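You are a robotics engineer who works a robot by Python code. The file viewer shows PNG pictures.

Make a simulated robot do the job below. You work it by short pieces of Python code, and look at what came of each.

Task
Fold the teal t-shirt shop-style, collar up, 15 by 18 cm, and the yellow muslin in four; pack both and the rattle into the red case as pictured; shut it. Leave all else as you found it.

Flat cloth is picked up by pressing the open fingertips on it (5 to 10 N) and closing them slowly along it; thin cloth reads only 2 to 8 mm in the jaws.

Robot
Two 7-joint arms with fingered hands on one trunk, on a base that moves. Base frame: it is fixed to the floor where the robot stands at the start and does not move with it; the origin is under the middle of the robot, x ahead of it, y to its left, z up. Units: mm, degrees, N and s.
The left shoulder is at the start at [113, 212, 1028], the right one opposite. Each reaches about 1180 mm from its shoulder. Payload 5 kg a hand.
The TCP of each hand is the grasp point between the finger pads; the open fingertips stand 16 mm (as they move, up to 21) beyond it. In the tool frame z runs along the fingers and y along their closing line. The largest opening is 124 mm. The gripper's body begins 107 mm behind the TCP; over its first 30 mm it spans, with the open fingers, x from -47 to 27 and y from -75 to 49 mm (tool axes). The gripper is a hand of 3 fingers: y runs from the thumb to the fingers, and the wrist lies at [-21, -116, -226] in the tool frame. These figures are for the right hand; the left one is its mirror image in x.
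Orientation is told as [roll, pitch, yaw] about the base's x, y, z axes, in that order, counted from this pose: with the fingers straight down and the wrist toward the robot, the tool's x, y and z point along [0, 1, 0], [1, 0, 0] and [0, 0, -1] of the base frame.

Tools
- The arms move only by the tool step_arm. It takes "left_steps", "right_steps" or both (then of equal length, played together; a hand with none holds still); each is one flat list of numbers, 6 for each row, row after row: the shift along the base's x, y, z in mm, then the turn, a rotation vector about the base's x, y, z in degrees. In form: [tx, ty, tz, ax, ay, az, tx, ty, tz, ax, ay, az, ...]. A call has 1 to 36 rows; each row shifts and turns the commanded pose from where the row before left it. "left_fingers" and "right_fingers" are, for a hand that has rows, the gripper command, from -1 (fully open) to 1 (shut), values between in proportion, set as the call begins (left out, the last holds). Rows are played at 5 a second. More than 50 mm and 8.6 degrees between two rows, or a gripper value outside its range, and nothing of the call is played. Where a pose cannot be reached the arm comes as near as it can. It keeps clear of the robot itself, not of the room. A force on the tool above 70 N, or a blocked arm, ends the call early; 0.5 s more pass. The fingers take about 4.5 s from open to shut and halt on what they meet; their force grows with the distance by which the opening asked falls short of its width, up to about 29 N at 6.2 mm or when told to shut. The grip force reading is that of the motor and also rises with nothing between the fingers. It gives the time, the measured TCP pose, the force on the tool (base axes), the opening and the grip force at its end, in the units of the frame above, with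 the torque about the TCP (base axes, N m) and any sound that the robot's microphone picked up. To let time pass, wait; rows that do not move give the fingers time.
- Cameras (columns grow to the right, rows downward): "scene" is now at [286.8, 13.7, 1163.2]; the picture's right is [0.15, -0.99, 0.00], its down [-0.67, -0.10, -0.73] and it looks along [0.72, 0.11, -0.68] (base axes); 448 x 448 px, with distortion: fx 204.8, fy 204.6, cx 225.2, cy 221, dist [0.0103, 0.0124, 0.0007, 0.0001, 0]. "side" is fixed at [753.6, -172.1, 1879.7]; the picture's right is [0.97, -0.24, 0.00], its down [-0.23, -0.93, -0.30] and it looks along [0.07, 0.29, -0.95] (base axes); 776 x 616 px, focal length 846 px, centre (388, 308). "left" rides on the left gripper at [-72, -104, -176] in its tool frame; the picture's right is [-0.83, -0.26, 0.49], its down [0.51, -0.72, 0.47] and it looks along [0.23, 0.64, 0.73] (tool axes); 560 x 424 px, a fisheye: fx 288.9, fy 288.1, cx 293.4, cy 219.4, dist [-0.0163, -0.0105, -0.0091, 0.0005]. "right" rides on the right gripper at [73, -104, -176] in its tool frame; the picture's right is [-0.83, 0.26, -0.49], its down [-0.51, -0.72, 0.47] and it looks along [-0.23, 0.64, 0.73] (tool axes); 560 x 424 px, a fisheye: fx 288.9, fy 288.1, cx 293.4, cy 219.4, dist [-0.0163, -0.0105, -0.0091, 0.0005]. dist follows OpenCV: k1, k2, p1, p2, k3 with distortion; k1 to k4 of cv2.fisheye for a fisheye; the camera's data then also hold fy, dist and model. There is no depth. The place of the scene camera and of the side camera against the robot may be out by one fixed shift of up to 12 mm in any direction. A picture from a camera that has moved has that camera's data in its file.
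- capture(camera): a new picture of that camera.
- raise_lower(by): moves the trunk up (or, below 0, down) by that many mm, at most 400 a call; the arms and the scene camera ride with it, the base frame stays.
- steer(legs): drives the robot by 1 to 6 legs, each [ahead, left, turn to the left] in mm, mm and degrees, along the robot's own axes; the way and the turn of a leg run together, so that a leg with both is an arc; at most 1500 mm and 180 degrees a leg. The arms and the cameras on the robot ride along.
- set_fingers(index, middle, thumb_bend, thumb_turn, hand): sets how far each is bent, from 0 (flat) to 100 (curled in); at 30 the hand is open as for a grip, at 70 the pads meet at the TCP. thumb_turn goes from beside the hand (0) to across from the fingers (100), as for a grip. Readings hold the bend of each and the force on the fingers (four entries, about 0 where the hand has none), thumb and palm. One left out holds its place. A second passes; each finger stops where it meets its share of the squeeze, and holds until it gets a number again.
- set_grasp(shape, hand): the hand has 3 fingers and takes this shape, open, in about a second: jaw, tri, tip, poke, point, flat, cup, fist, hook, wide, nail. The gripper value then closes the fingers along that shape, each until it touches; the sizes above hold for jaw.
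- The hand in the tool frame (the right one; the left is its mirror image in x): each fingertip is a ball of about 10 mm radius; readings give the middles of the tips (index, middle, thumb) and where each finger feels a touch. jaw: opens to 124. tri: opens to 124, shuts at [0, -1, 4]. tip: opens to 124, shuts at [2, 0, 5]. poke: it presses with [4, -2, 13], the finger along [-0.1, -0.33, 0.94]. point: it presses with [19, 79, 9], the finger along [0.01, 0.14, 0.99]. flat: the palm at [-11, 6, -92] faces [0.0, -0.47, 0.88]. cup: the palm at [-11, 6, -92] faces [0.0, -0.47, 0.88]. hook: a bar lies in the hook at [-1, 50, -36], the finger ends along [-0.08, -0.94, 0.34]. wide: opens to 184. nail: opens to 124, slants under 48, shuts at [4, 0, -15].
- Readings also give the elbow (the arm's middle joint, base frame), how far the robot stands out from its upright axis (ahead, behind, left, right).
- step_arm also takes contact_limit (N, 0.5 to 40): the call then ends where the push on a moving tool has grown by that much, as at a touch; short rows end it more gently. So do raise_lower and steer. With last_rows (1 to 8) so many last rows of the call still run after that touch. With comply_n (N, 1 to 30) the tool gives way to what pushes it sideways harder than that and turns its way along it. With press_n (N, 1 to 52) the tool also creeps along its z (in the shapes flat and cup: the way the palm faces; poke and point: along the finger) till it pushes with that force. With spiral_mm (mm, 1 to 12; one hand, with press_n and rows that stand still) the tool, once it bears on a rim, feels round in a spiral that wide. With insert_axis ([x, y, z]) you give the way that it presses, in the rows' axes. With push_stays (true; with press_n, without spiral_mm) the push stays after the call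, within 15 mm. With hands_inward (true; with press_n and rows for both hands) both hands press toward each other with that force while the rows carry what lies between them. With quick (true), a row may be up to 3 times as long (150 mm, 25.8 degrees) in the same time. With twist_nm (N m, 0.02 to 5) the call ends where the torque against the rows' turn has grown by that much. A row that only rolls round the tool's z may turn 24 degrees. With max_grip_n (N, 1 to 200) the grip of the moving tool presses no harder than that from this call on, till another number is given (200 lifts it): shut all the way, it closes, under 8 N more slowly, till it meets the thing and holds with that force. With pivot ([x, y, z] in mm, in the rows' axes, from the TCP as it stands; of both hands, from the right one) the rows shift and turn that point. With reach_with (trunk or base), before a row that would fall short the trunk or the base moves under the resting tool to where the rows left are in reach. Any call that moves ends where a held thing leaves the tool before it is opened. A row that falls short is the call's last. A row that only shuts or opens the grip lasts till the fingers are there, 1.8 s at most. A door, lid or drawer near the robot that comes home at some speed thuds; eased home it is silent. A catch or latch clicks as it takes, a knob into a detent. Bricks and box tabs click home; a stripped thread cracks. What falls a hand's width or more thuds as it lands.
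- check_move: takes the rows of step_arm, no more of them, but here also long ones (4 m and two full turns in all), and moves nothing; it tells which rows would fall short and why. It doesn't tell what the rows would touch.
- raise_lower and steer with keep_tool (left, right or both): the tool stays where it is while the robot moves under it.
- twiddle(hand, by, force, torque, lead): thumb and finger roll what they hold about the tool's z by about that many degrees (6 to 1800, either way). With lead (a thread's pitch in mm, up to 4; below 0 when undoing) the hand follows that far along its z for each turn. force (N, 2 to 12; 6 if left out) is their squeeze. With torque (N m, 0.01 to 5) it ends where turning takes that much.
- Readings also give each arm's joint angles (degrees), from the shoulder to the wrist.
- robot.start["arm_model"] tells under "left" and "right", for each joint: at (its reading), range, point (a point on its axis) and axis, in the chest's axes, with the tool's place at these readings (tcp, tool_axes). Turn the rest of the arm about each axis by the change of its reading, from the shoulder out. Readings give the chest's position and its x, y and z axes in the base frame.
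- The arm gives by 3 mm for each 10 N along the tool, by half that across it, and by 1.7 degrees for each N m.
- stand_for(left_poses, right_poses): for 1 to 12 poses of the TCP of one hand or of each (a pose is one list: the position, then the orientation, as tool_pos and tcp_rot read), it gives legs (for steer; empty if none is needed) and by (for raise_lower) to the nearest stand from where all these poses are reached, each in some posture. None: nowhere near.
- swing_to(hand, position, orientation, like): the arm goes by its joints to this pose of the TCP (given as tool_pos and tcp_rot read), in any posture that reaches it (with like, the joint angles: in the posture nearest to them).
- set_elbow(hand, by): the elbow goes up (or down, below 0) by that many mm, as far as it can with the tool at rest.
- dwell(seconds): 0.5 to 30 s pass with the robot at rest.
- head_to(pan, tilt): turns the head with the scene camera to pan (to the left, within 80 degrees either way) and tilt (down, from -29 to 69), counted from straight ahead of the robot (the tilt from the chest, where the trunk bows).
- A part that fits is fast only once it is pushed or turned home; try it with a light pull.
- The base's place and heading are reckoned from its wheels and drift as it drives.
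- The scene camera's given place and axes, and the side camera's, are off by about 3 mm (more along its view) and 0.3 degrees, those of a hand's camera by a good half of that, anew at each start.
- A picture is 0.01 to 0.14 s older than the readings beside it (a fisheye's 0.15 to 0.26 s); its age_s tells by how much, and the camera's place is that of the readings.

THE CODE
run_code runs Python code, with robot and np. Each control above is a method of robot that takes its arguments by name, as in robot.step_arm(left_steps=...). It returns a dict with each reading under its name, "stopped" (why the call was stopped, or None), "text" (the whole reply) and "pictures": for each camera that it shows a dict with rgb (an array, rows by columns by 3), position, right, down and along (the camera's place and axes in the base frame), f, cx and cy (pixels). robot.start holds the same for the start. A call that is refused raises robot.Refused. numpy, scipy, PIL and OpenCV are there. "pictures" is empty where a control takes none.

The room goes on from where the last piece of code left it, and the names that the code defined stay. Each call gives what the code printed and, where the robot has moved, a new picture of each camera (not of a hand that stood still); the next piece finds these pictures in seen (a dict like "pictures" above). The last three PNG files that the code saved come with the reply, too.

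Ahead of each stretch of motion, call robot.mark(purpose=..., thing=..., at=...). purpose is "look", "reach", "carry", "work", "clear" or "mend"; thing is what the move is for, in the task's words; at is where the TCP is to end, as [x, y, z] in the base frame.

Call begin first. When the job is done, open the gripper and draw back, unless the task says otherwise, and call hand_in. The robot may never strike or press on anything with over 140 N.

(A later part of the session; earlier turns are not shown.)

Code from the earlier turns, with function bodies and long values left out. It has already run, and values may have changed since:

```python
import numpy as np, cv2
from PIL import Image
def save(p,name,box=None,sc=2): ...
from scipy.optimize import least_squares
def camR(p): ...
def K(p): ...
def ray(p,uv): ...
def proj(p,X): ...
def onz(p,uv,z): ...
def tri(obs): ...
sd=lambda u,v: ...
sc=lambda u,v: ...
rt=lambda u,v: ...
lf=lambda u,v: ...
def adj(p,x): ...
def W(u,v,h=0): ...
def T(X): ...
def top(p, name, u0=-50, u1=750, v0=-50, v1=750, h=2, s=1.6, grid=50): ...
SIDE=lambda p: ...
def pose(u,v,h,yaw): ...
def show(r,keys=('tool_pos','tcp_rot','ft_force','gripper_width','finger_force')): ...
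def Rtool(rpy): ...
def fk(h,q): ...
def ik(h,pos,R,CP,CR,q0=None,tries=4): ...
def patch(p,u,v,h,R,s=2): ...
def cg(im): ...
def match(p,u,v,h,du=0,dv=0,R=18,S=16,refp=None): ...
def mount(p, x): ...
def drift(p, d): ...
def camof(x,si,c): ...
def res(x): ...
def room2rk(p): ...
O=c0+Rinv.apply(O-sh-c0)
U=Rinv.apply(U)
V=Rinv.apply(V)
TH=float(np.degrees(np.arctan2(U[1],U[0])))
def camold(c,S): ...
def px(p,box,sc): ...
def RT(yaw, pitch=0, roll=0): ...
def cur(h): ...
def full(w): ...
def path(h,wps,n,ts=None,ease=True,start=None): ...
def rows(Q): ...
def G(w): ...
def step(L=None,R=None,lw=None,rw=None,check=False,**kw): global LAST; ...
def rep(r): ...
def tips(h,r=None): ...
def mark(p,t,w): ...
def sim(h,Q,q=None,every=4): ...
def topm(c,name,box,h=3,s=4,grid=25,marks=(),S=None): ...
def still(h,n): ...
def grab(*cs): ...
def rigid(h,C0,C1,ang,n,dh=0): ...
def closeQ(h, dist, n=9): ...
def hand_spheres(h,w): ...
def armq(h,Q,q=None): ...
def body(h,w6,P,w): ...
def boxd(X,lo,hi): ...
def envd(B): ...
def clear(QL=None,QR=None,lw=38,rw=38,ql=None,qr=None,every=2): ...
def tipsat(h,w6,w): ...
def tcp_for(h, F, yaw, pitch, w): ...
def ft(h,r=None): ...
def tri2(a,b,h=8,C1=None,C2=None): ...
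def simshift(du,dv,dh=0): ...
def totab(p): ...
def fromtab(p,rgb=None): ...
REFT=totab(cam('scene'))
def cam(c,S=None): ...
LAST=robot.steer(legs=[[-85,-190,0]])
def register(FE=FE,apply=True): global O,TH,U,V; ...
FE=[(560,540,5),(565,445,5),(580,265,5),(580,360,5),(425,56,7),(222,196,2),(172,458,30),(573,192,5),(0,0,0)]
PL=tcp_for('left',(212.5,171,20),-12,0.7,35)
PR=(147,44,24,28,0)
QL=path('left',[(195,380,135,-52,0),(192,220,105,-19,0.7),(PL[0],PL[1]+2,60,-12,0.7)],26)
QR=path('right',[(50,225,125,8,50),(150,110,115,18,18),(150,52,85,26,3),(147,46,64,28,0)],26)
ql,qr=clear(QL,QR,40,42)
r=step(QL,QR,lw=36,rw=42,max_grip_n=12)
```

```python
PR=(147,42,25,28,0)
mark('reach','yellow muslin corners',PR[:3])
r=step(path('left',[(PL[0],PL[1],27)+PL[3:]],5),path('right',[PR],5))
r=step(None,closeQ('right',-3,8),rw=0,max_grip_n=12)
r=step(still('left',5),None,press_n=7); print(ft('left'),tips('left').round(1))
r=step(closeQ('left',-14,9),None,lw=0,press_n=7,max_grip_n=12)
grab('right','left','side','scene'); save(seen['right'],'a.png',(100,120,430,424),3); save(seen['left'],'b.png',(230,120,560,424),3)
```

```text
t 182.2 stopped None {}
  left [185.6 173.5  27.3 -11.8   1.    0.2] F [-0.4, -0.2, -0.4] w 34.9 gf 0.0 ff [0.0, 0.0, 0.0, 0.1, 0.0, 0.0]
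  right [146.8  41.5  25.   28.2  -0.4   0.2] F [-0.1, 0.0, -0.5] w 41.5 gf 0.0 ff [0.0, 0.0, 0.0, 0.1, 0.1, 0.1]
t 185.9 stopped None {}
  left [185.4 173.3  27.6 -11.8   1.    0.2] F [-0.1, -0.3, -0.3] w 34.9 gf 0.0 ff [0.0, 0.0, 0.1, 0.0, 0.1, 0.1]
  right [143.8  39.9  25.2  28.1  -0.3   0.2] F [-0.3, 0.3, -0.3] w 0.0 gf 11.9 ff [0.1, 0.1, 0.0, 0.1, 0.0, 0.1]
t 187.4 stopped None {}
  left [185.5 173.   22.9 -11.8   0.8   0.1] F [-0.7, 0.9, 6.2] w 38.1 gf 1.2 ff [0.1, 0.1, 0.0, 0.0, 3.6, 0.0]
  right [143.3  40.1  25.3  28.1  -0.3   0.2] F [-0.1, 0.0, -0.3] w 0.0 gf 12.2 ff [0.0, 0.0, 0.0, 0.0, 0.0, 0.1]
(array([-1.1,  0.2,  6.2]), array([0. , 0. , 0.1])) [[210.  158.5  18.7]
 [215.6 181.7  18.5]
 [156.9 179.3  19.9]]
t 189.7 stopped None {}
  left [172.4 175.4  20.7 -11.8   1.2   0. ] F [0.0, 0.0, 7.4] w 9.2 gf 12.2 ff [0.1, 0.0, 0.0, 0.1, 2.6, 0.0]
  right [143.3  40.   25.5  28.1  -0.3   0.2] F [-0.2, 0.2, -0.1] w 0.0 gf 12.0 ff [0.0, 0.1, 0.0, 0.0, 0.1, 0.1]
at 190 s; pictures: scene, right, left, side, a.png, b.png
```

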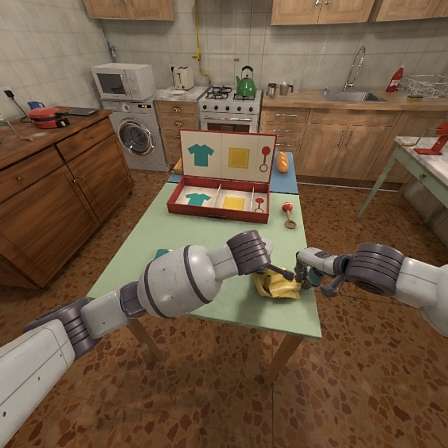

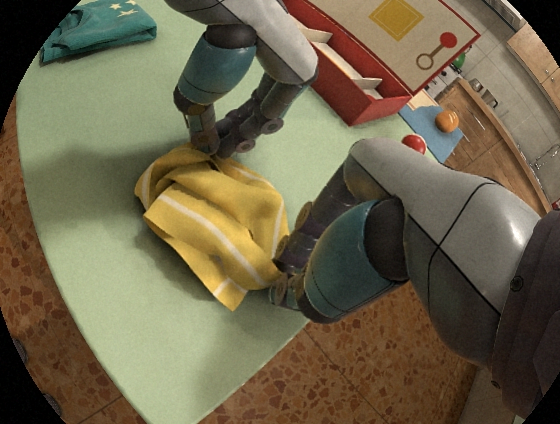

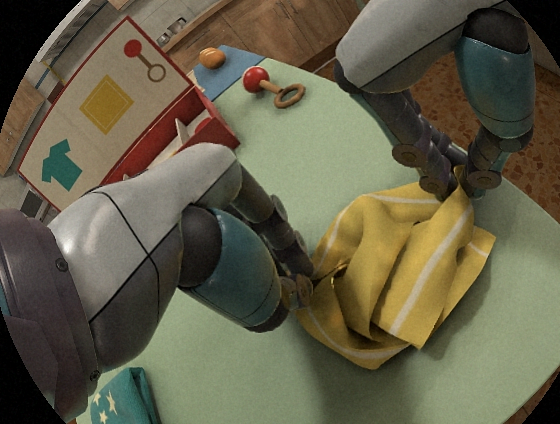

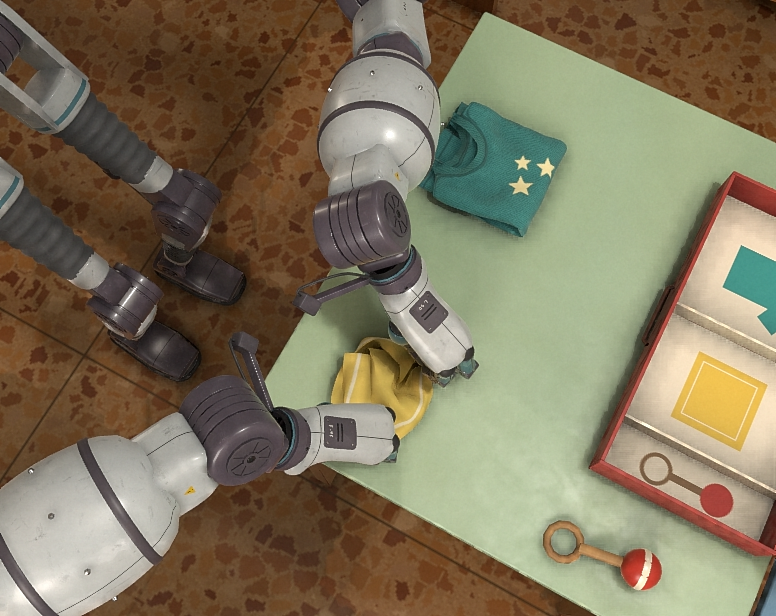

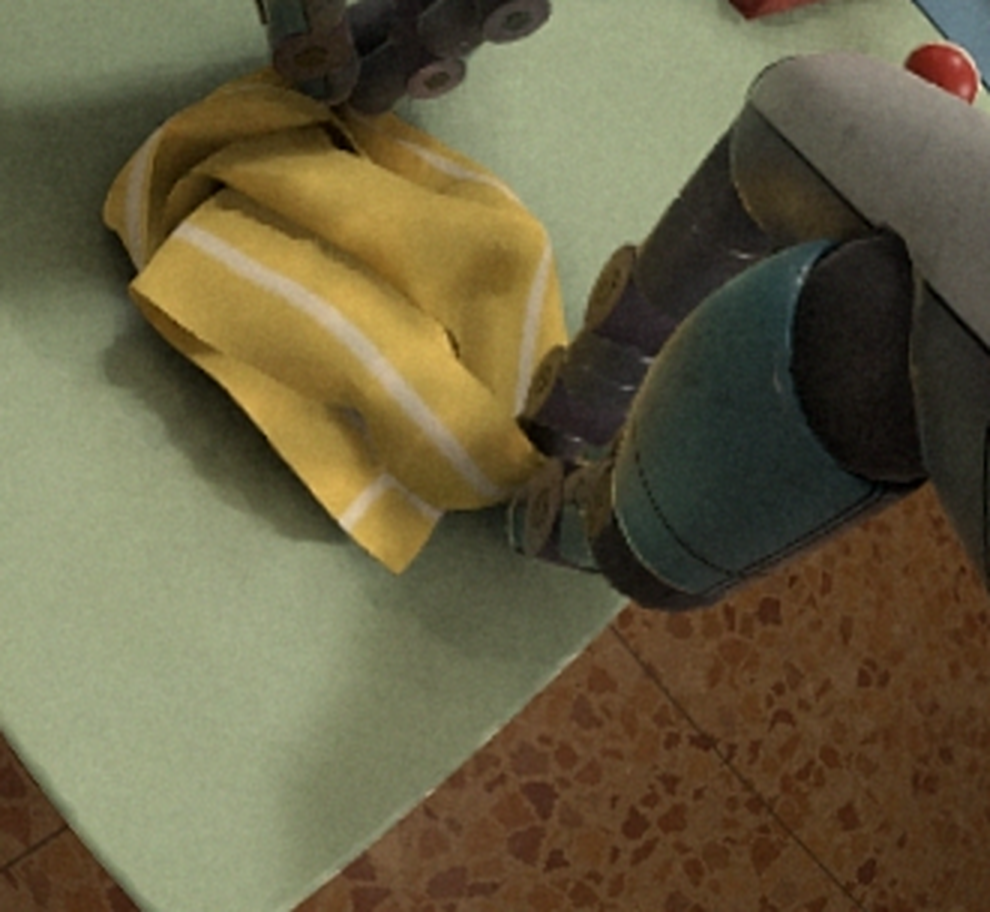

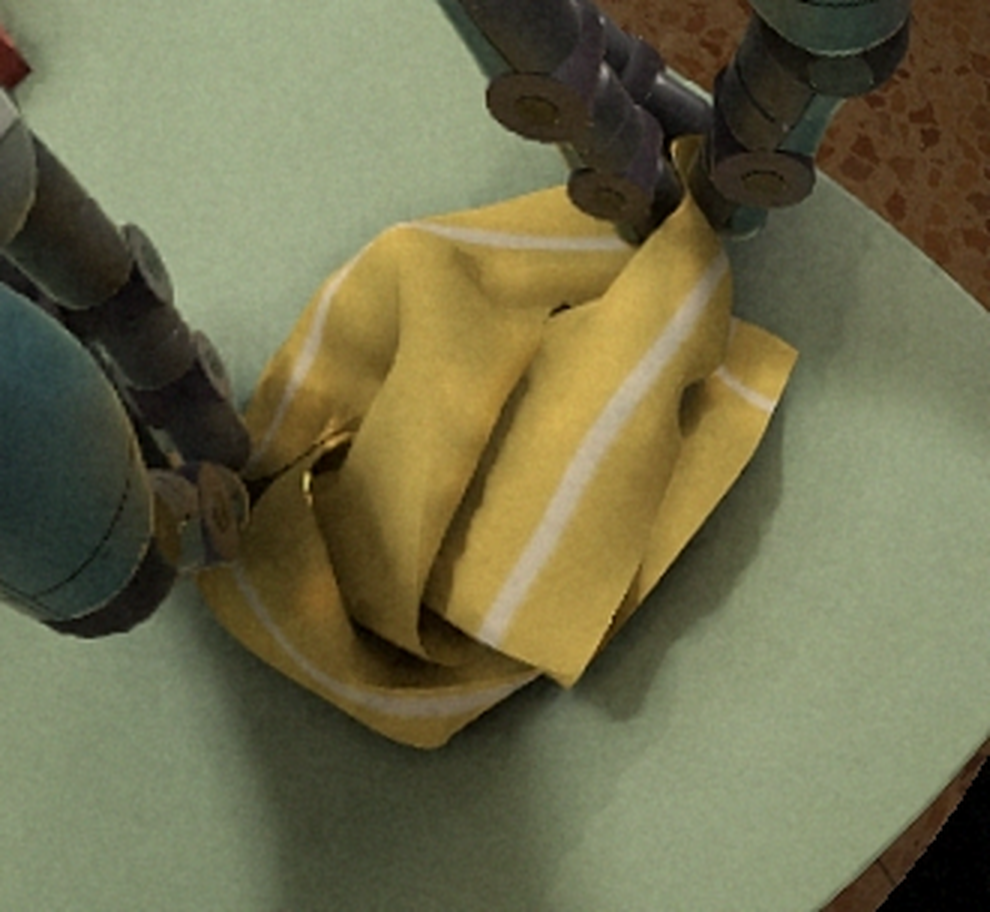

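```python
mark('work','yellow muslin',(165,55,120))
r=step(still('left',4),None,lw=0,press_n=2,max_grip_n=13)
grab('right','left'); save(seen['right'],'a.png',(130,90,310,230),5); save(seen['left'],'b.png',(230,200,410,360),5)
```

```text
t 191.0 stopped None {}
  left [172.  176.2  22.2 -11.8   1.1   0.1] F [0.1, 0.1, 1.2] w 3.1 gf 13.3 ff [0.1, 0.0, 0.1, 0.0, 0.0, 0.0]
  right [143.7  40.   25.4  28.1  -0.3   0.2] F [0.0, 0.1, -0.4] w 0.0 gf 12.4 ff [0.0, 0.1, 0.1, 0.0, 0.0, 0.1]
at 191 s; pictures: scene, left, side, a.png, b.png
```

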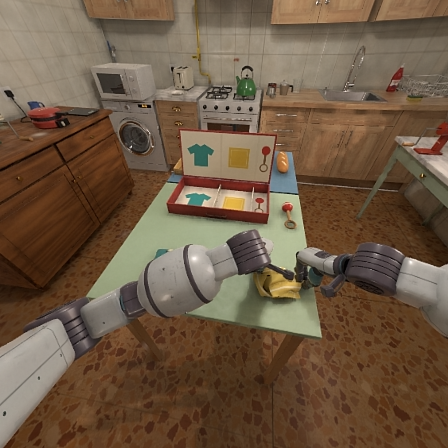

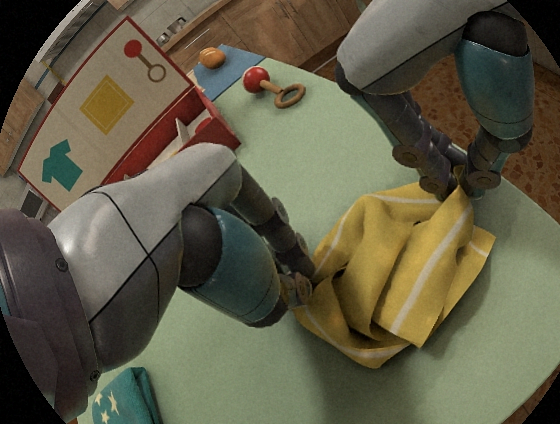

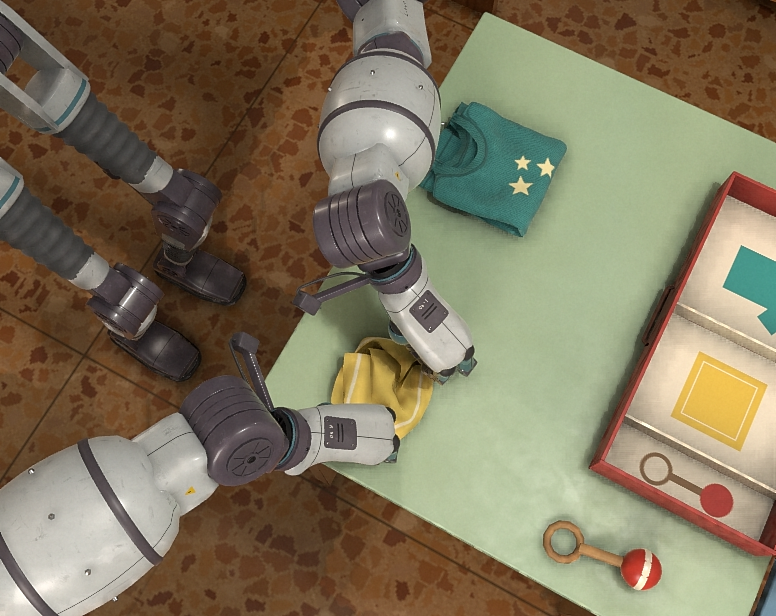

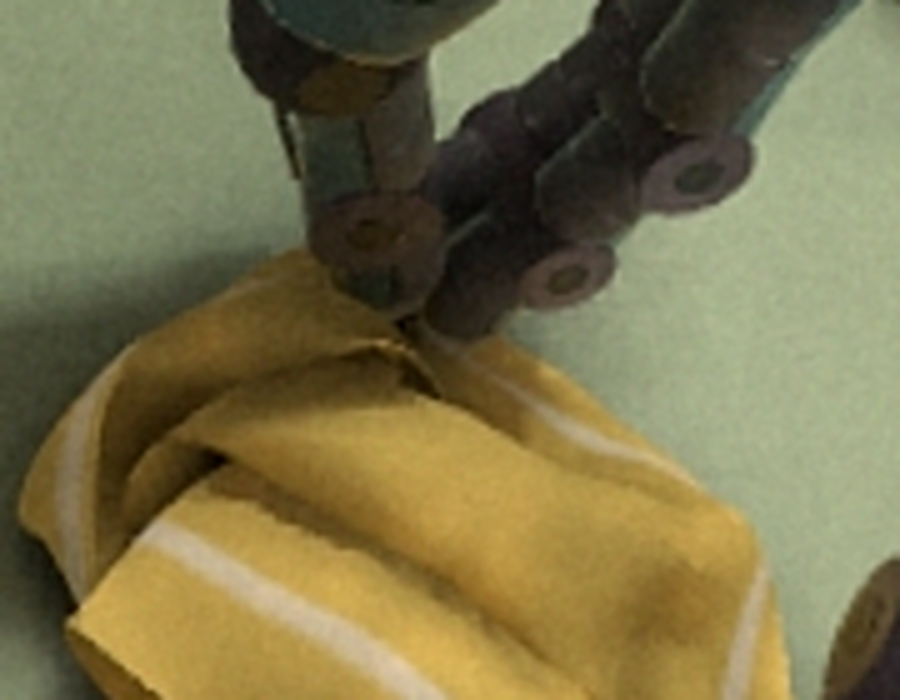

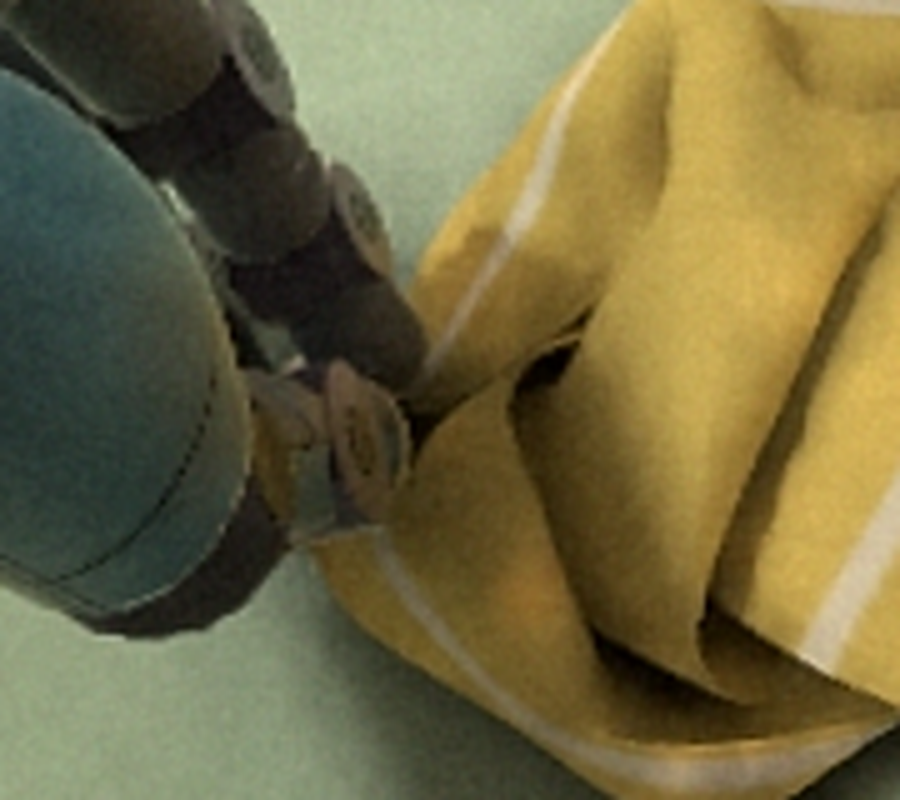

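```python
c=cur('left'); d=cur('right')
r=step(path('left',[(c[0]+3,c[1]+4,52,-12,1)],6),path('right',[(d[0],d[1]-1,45,30,0)],6))
grab('right','left'); save(seen['right'],'a.png',(110,70,350,330),4); save(seen['left'],'b.png',(260,150,520,400),4)
```

```text
t 192.7 stopped None {}
  left [175.  180.   50.2 -11.8   1.    0.2] F [-0.2, 0.1, 0.0] w 2.7 gf 13.7 ff [0.0, 0.0, 0.0, 0.1, 0.0, 0.0]
  right [144.   39.   44.8  29.6  -0.   -0.3] F [-0.1, -0.2, -0.4] w 0.0 gf 12.1 ff [0.0, 0.1, 0.0, 0.0, 0.0, 0.1]
at 193 s; pictures: scene, right, left, side, a.png, b.png
```

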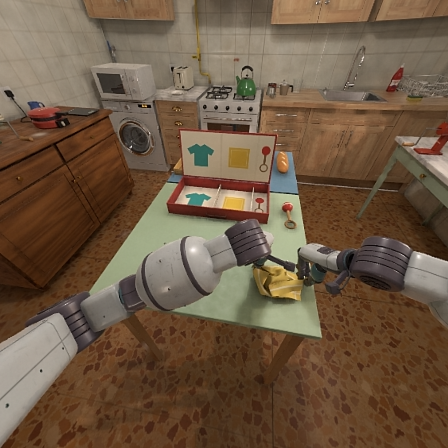

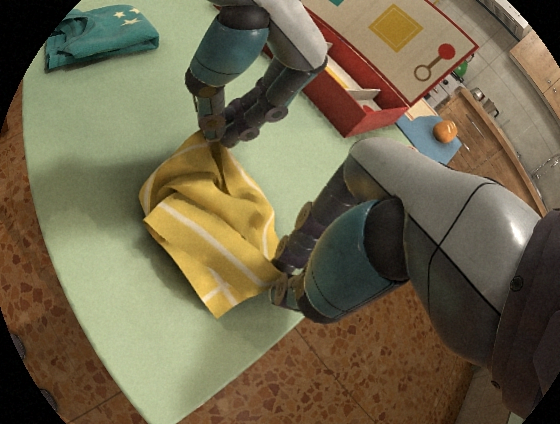

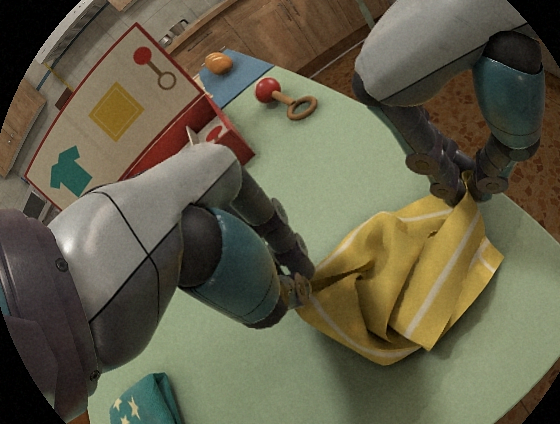

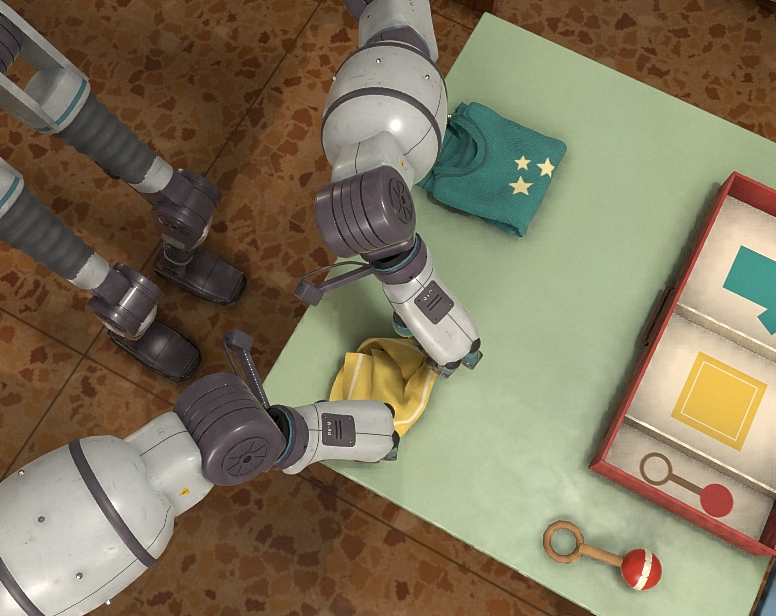

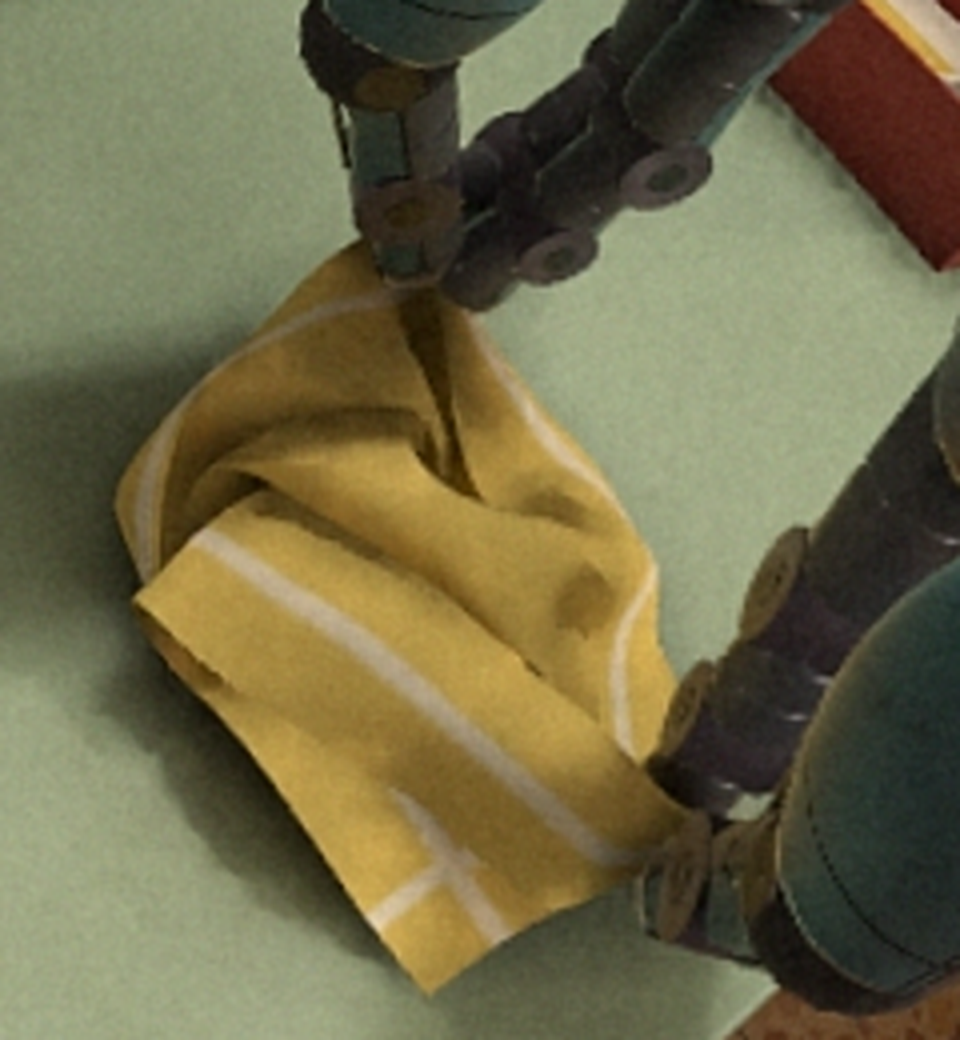

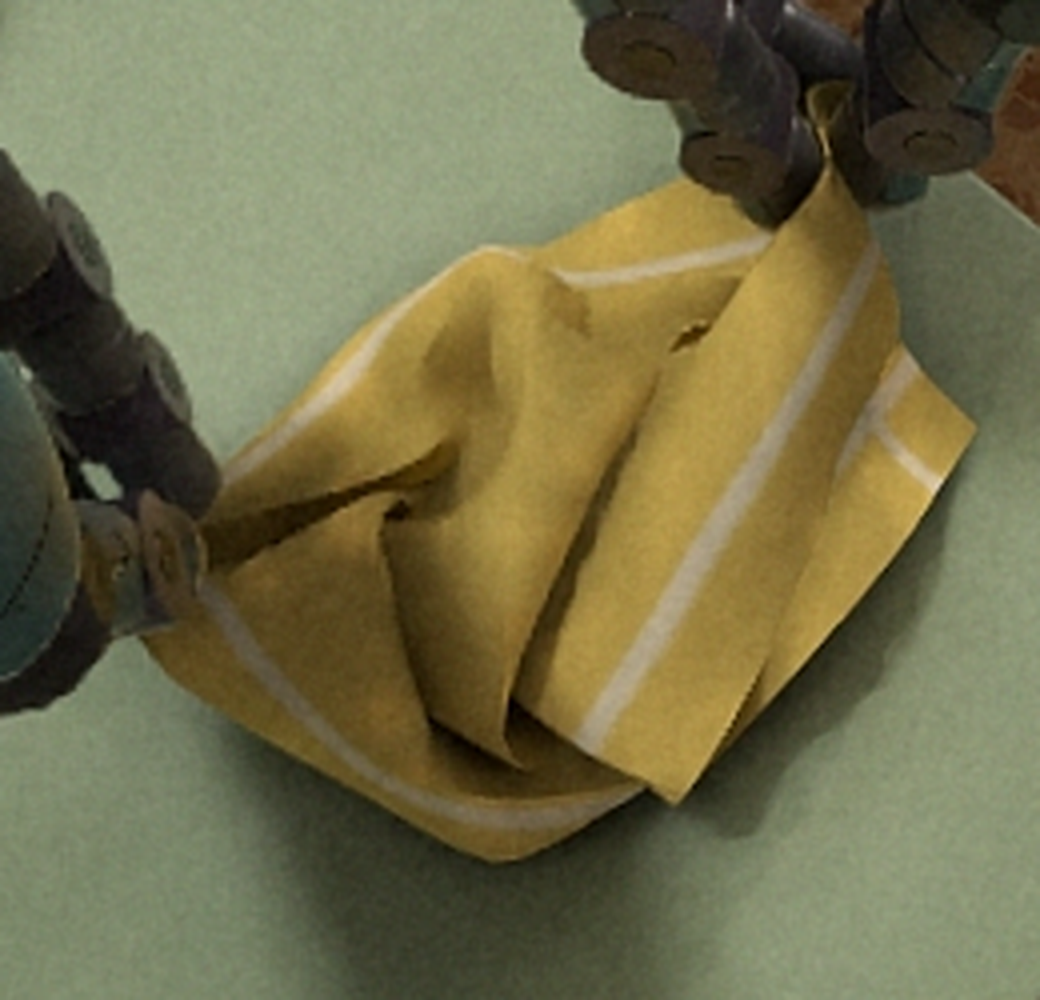

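```python
QL=path('left',[(190,212,130,-12,1),(215,250,262,-10,1)],20)
QR=path('right',[(170,52,128,42,0),(215,82,268,62,0)],20)
print(np.linalg.norm(QL[:,:3]-QR[:,:3],axis=1).round()); step(QL,QR,check=True); print(clear(QL,QR,0,0))
```

```text
[144. 146. 148. 150. 152. 154. 156. 158. 160. 162. 164. 165. 166. 167. 168. 168. 168. 168. 168. 168. 168.]
left_steps 20 14.5 0.2
right_steps 20 15.3 2.1
every row is in reach
{'hands': (33, (17, 17), 0)}
(array([  78.2,   26.8,  -41.7,  122.5,   36.4, -106.8,   46.2]), array([102.7,  55.2, -69.2, 113.7,  89.8, -65.1,  -4.7]))
at 193 s; pictures: scene, side
```

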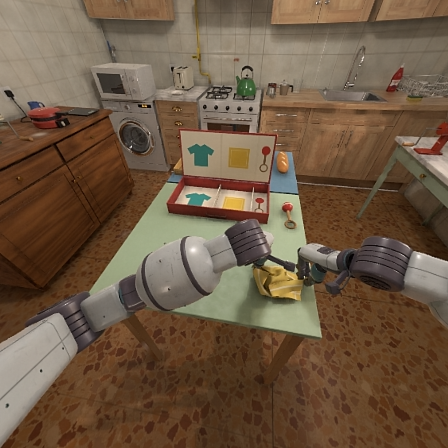

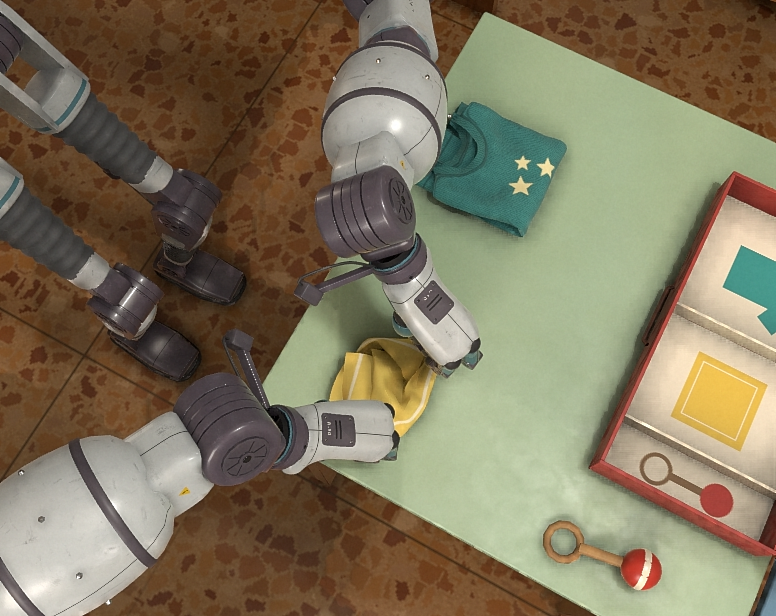

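```python
mark('work','yellow muslin',(215,82,268))
r=step(QL,QR)
grab('right','left','scene','side'); save(seen['right'],'a.png',(60,60,400,424),3); save(seen['left'],'b.png',(220,80,560,424),3); save(seen['scene'],'c.png',(190,130,350,310),6)
```

```text
t 197.3 stopped None {}
  left [215.5 250.8 262.  -10.2   0.9  -0.1] F [0.1, 0.1, -0.3] w 2.7 gf 12.6 ff [0.1, 0.0, 0.1, 0.1, 0.0, 0.1]
  right [215.1  82.3 267.8  62.3   0.3   0.1] F [-0.3, 0.0, -0.5] w 0.0 gf 12.3 ff [0.1, 0.1, 0.1, 0.0, 0.0, 0.0]
at 198 s; pictures: scene, right, left, side, a.png, b.png, c.png
```

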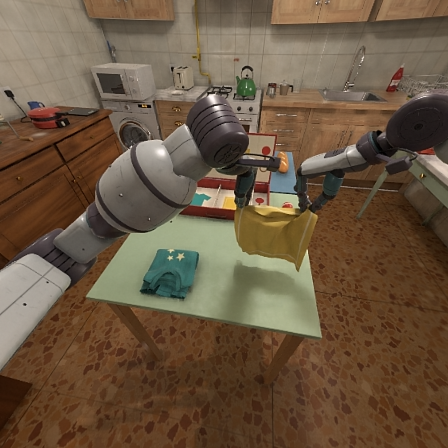

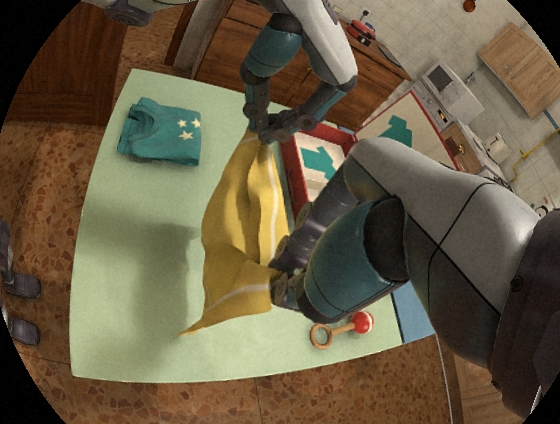

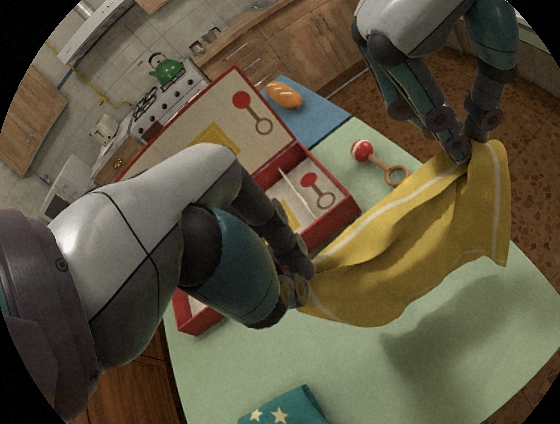

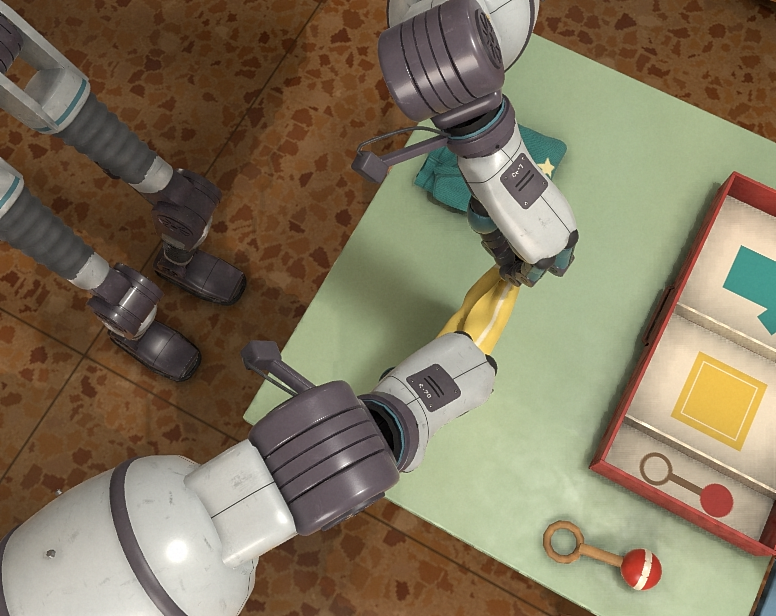

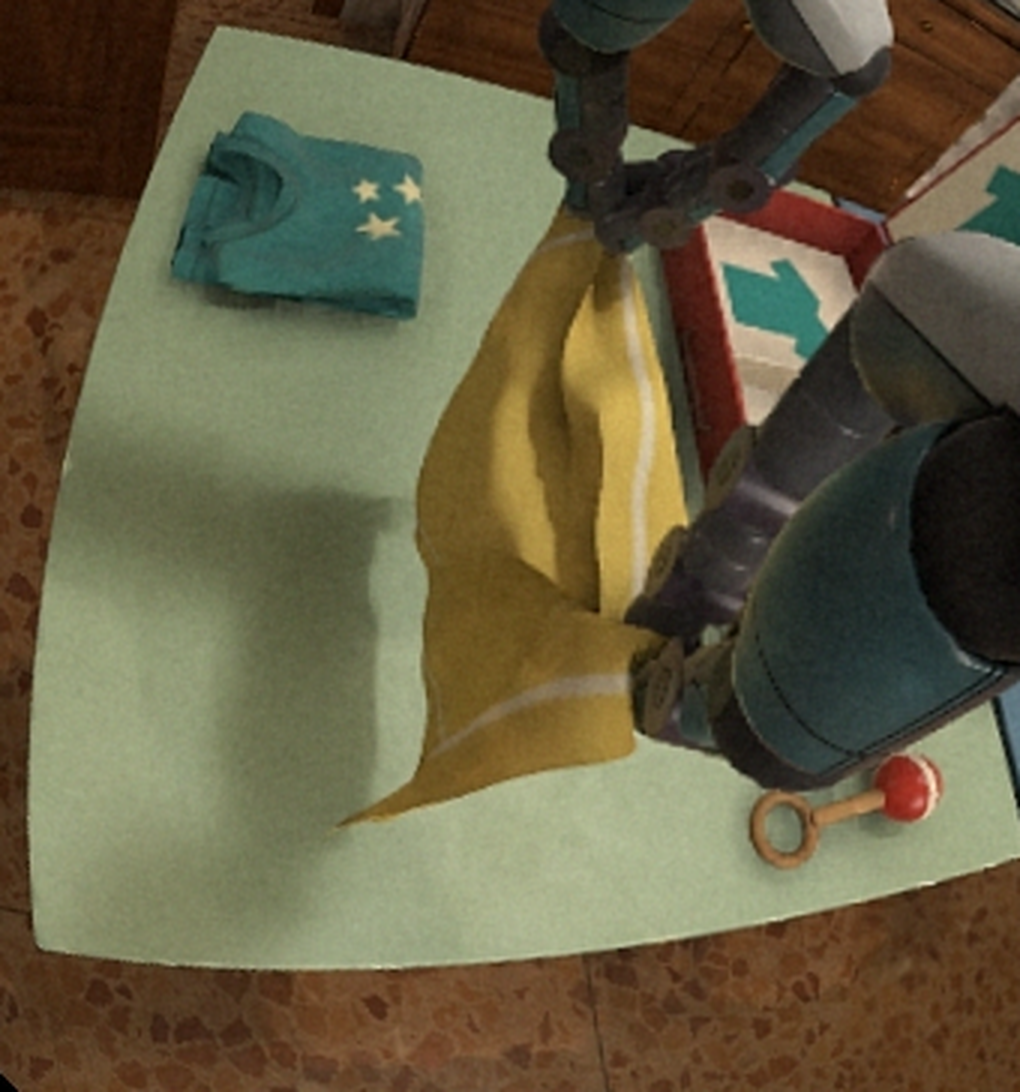

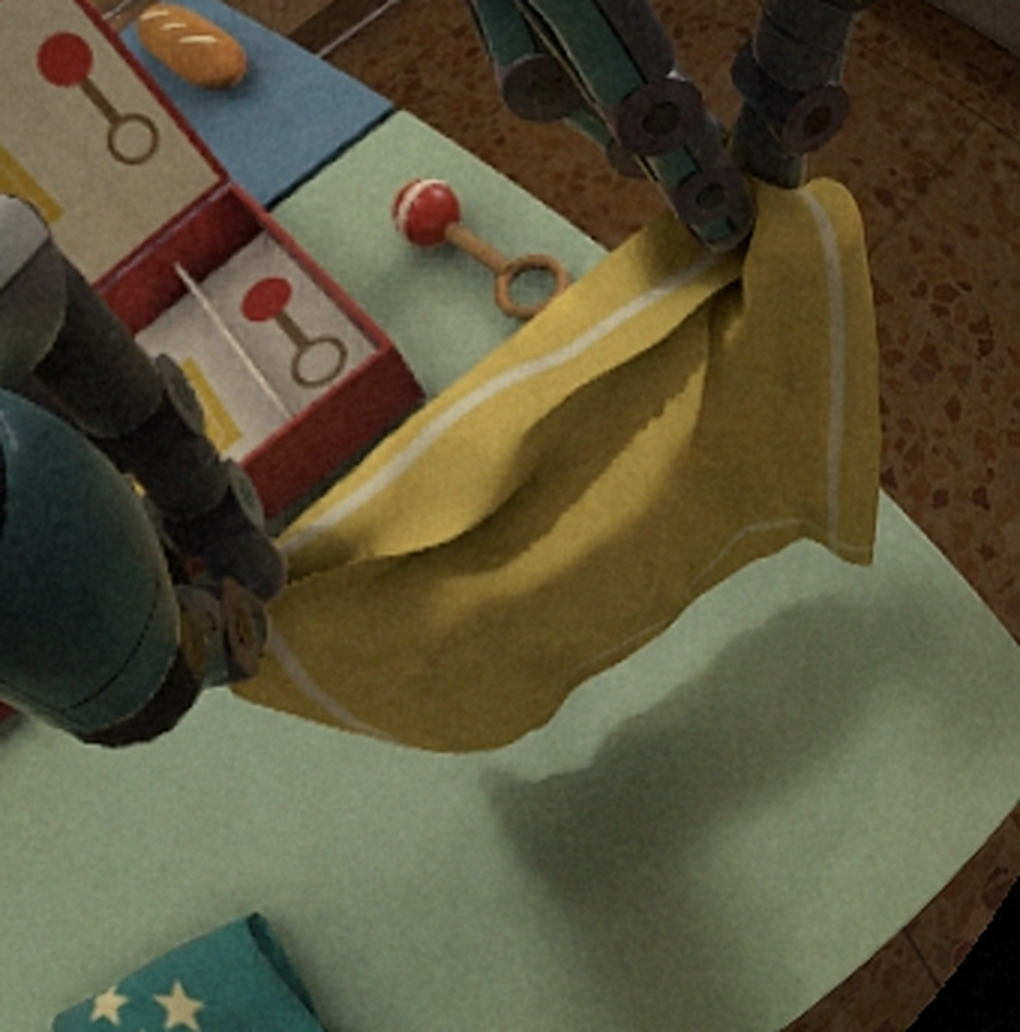

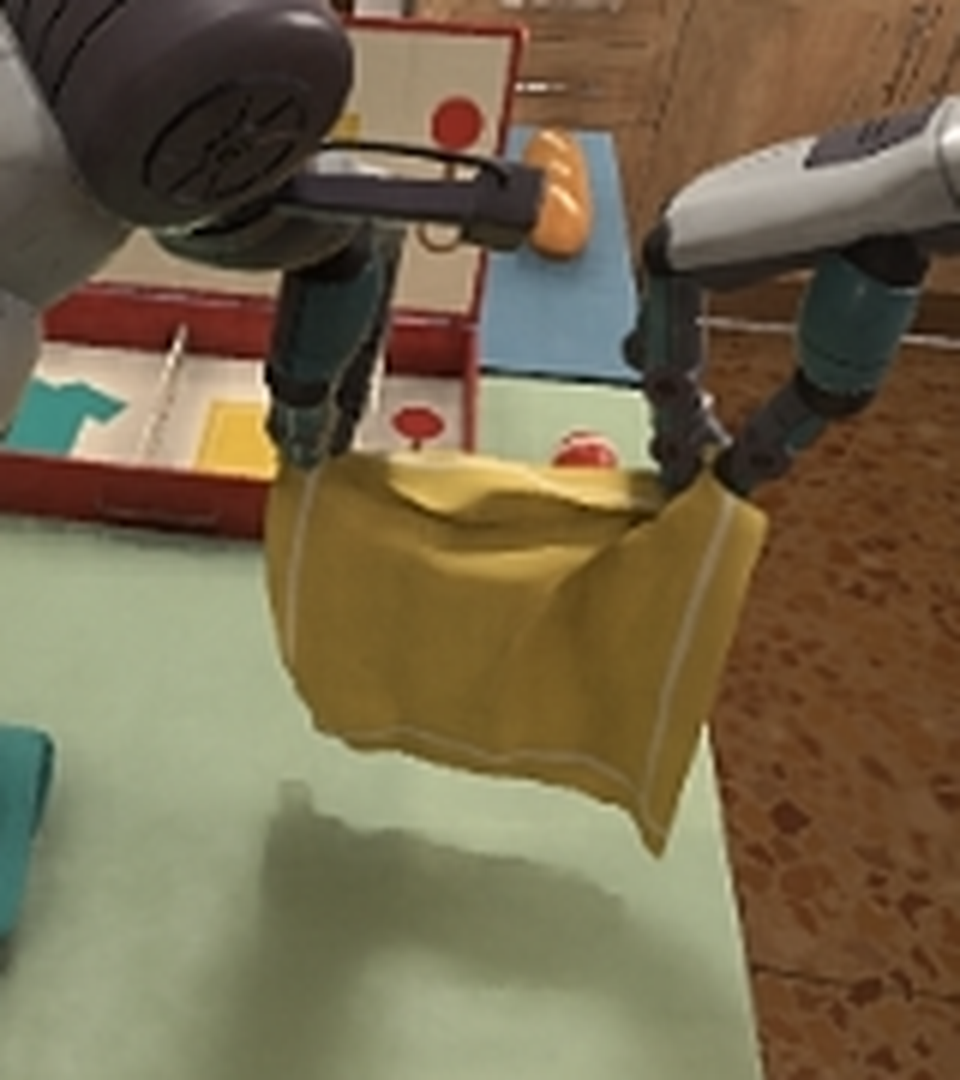

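```python
pr=px(cam('right'),(60,60),3); pl=px(cam('left'),(220,80),3); ps=px(cam('scene'),(190,130),6)
def t3(name,*o):
    X,e=tri(list(o)); print(name,T(X).round(0),e)
t3('C',pr(330,830),pl(873,563),ps(657,858))
t3('C cross',pl(835,545),ps(648,812))
t3('B',pr(633,755),pl(845,185),ps(768,520))
t3('low mid',pl(805,537),ps(632,818))
t3('low mid2',pl(575,690),ps(490,775))
def vert(p,name,u,box=(20,330,-10,300),s=3):
    v0,v1,h0,h1=box; vv=v1-np.arange(int((v1-v0)*s))/s; hh=h1-np.arange(int((h1-h0)*s))/s; VV,HH=np.meshgrid(vv,hh)
    X=O+u*U+VV[...,None]*V+HH[...,None]*np.array([0,0,1]); uv=proj(p,X.reshape(-1,3)).reshape(VV.shape+(2,)).astype(np.float32)
    im=cv2.remap(np.ascontiguousarray(p['rgb']),uv[...,0],uv[...,1],cv2.INTER_CUBIC)
    for v in range(0,700,20):
        if v0<=v<=v1: x=int((v1-v)*s); cv2.line(im,(x,0),(x,8),(255,255,255),1); cv2.putText(im,str(v),(x+2,20),0,.4,(255,255,255),1,cv2.LINE_AA)
    for h in range(0,400,20):
        if h0<=h<=h1: y=int((h1-h)*s); cv2.line(im,(0,y),(8,y),(255,255,255),1); cv2.putText(im,str(h),(10,y),0,.4,(255,255,255),1,cv2.LINE_AA)
    Image.fromarray(im).save(name)
vert(cam('scene'),'a.png',205); topm('right','b.png',(0,330,0,330),h=0,s=3,grid=50)
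```

```text
C [144.  61.  71.] [array([-1.8,  1.4]), array([-0.7, -0.4]), array([-0.5, -0.5])]
C cross [161.  69.  83.] [array([ 1.5, -2.2]), array([-1.1,  0.2])]
B [193.  55. 259.] [array([-6.3,  3.1]), array([-2.4, -2.9]), array([-0.7, -0.8])]
low mid [179.  67.  51.] [array([ 0.9, -1.2]), array([-0.7,  0.1])]
low mid2 [183. 169.  78.] [array([19.5, -8.8]), array([-8.1, -3.1])]
at 198 s; pictures: a.png, b.png
```

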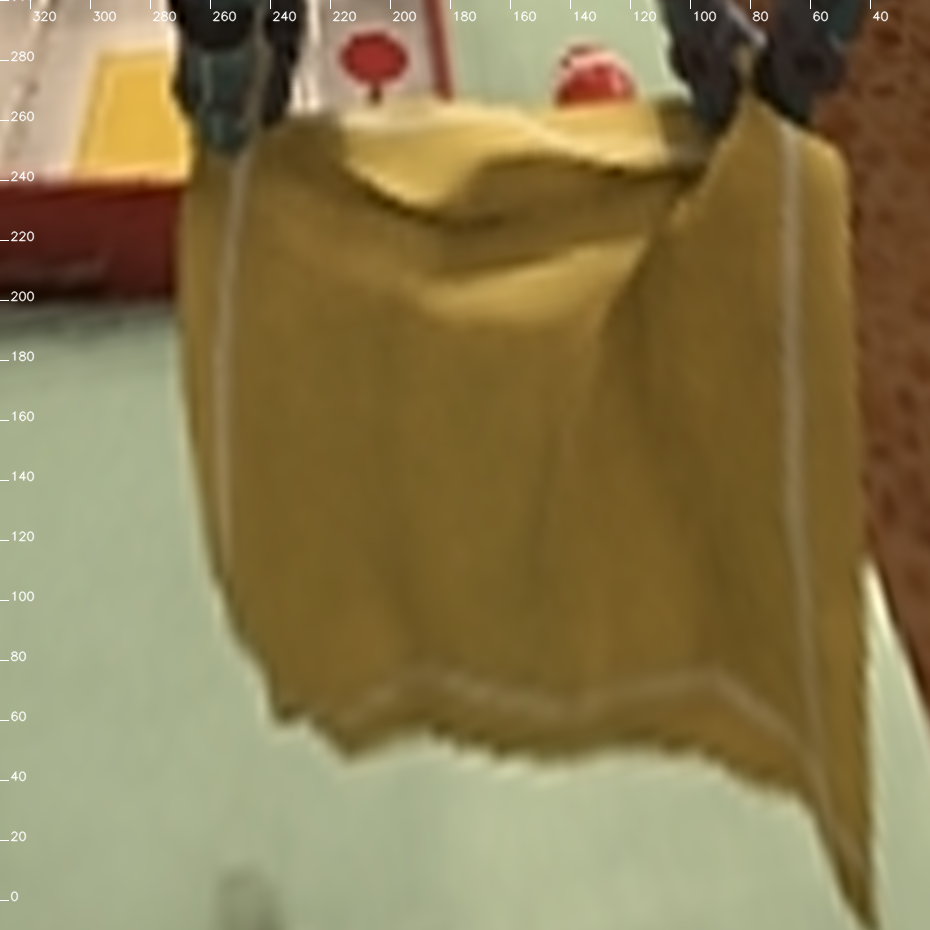

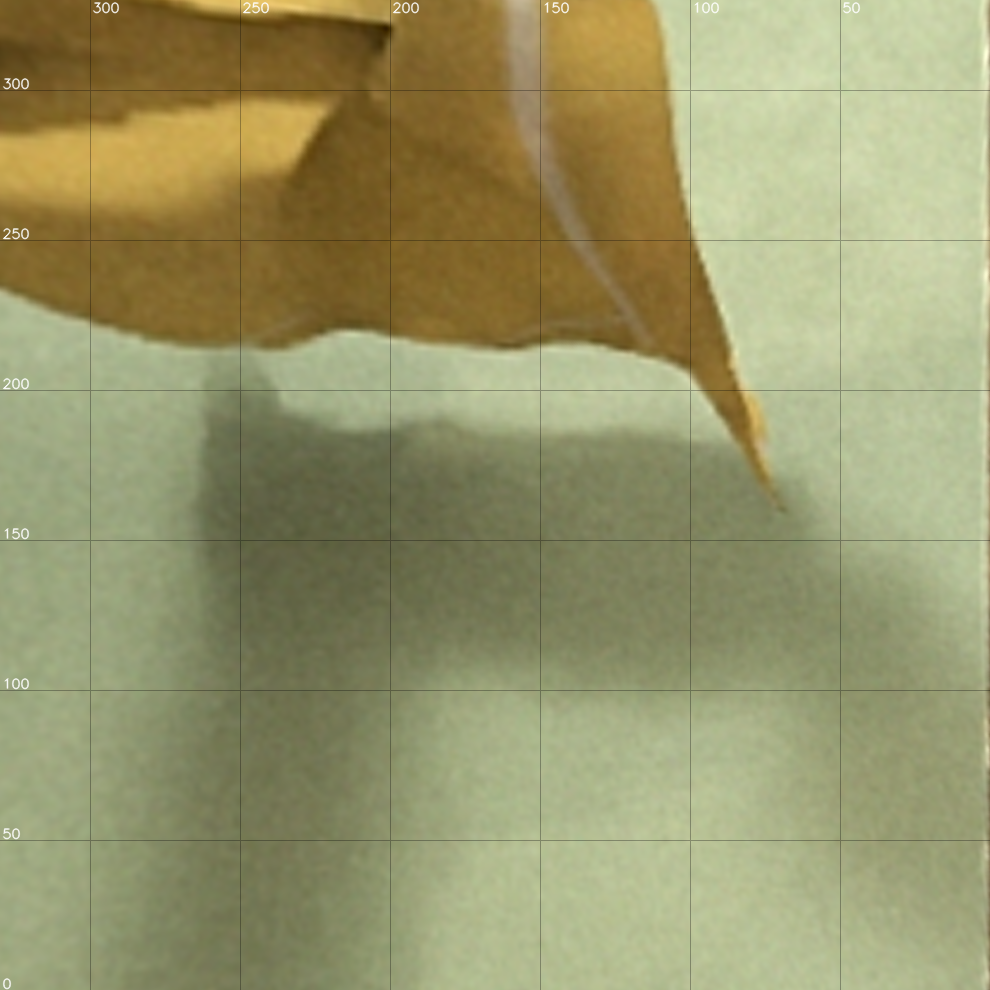

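```python
prof=[(290,0),(345,-14),(335,-44),(285,-66),(232,-100),(196,-128)]
ts=np.array([5,10,13,16,20,25])/25
QL=path('left',[(u,254,260+dh,-6,1) for u,dh in prof],25,ts=ts,ease=False)
QR=path('right',[(u+4,81,268+dh,68,0) for u,dh in prof],25,ts=ts,ease=False)
step(QL,QR,check=True); print(clear(QL,QR,0,0))
```

```text
left_steps 25 20.7 1.2
right_steps 25 20.7 1.7
every row is in reach
{'hands': (78, (14, 4), 0)}
(array([ 69.4,  32.4, -50.7, 123.9,  27. , -96.6,  53.6]), array([ 93.3,  56. , -73.6, 113.1,  86.2, -56.3, -14.6]))
at 199 s; pictures: scene, side
```

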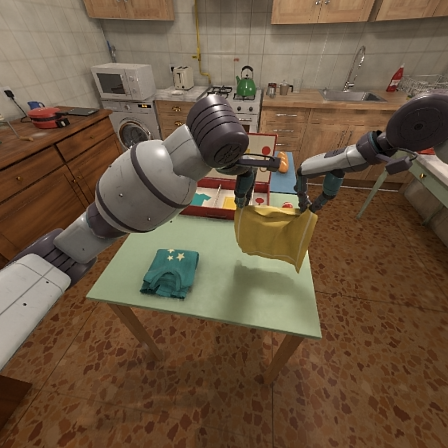

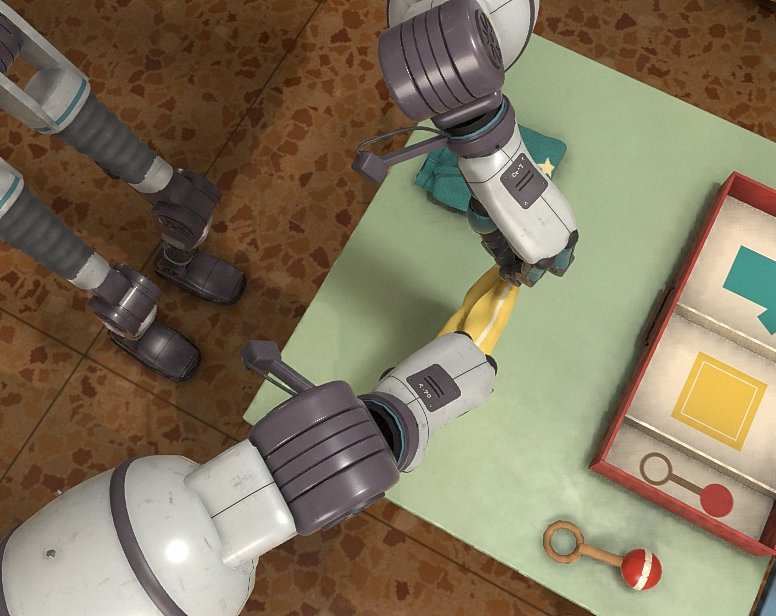

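```python
mark('work','yellow muslin',(200,81,140))
r=step(QL,QR)
grab('right','left','scene','side'); save(seen['right'],'a.png',(60,60,400,424),3); topm('side','b.png',(120,400,0,330),h=2,s=3,grid=20); save(seen['scene'],'c.png',(190,150,350,310),6)
```

```text
t 199.8 stopped stopped in row 4 (left hand): the held thing left the tool; the commanded pose is now the measured one {}
  left [275.  253.1 261.1  -6.1   0.8   0. ] F [0.2, 0.0, -0.2] w 0.0 gf 4.8 ff [0.0, 0.0, 0.0, 0.1, 0.0, 0.0]
  right [278.3  81.6 267.3  67.4  -0.1   0.2] F [-0.1, -0.1, -0.4] w 0.0 gf 11.9 ff [0.1, 0.0, 0.1, 0.0, 0.0, 0.0]
at 201 s; pictures: scene, right, left, side, a.png, b.png, c.png
```

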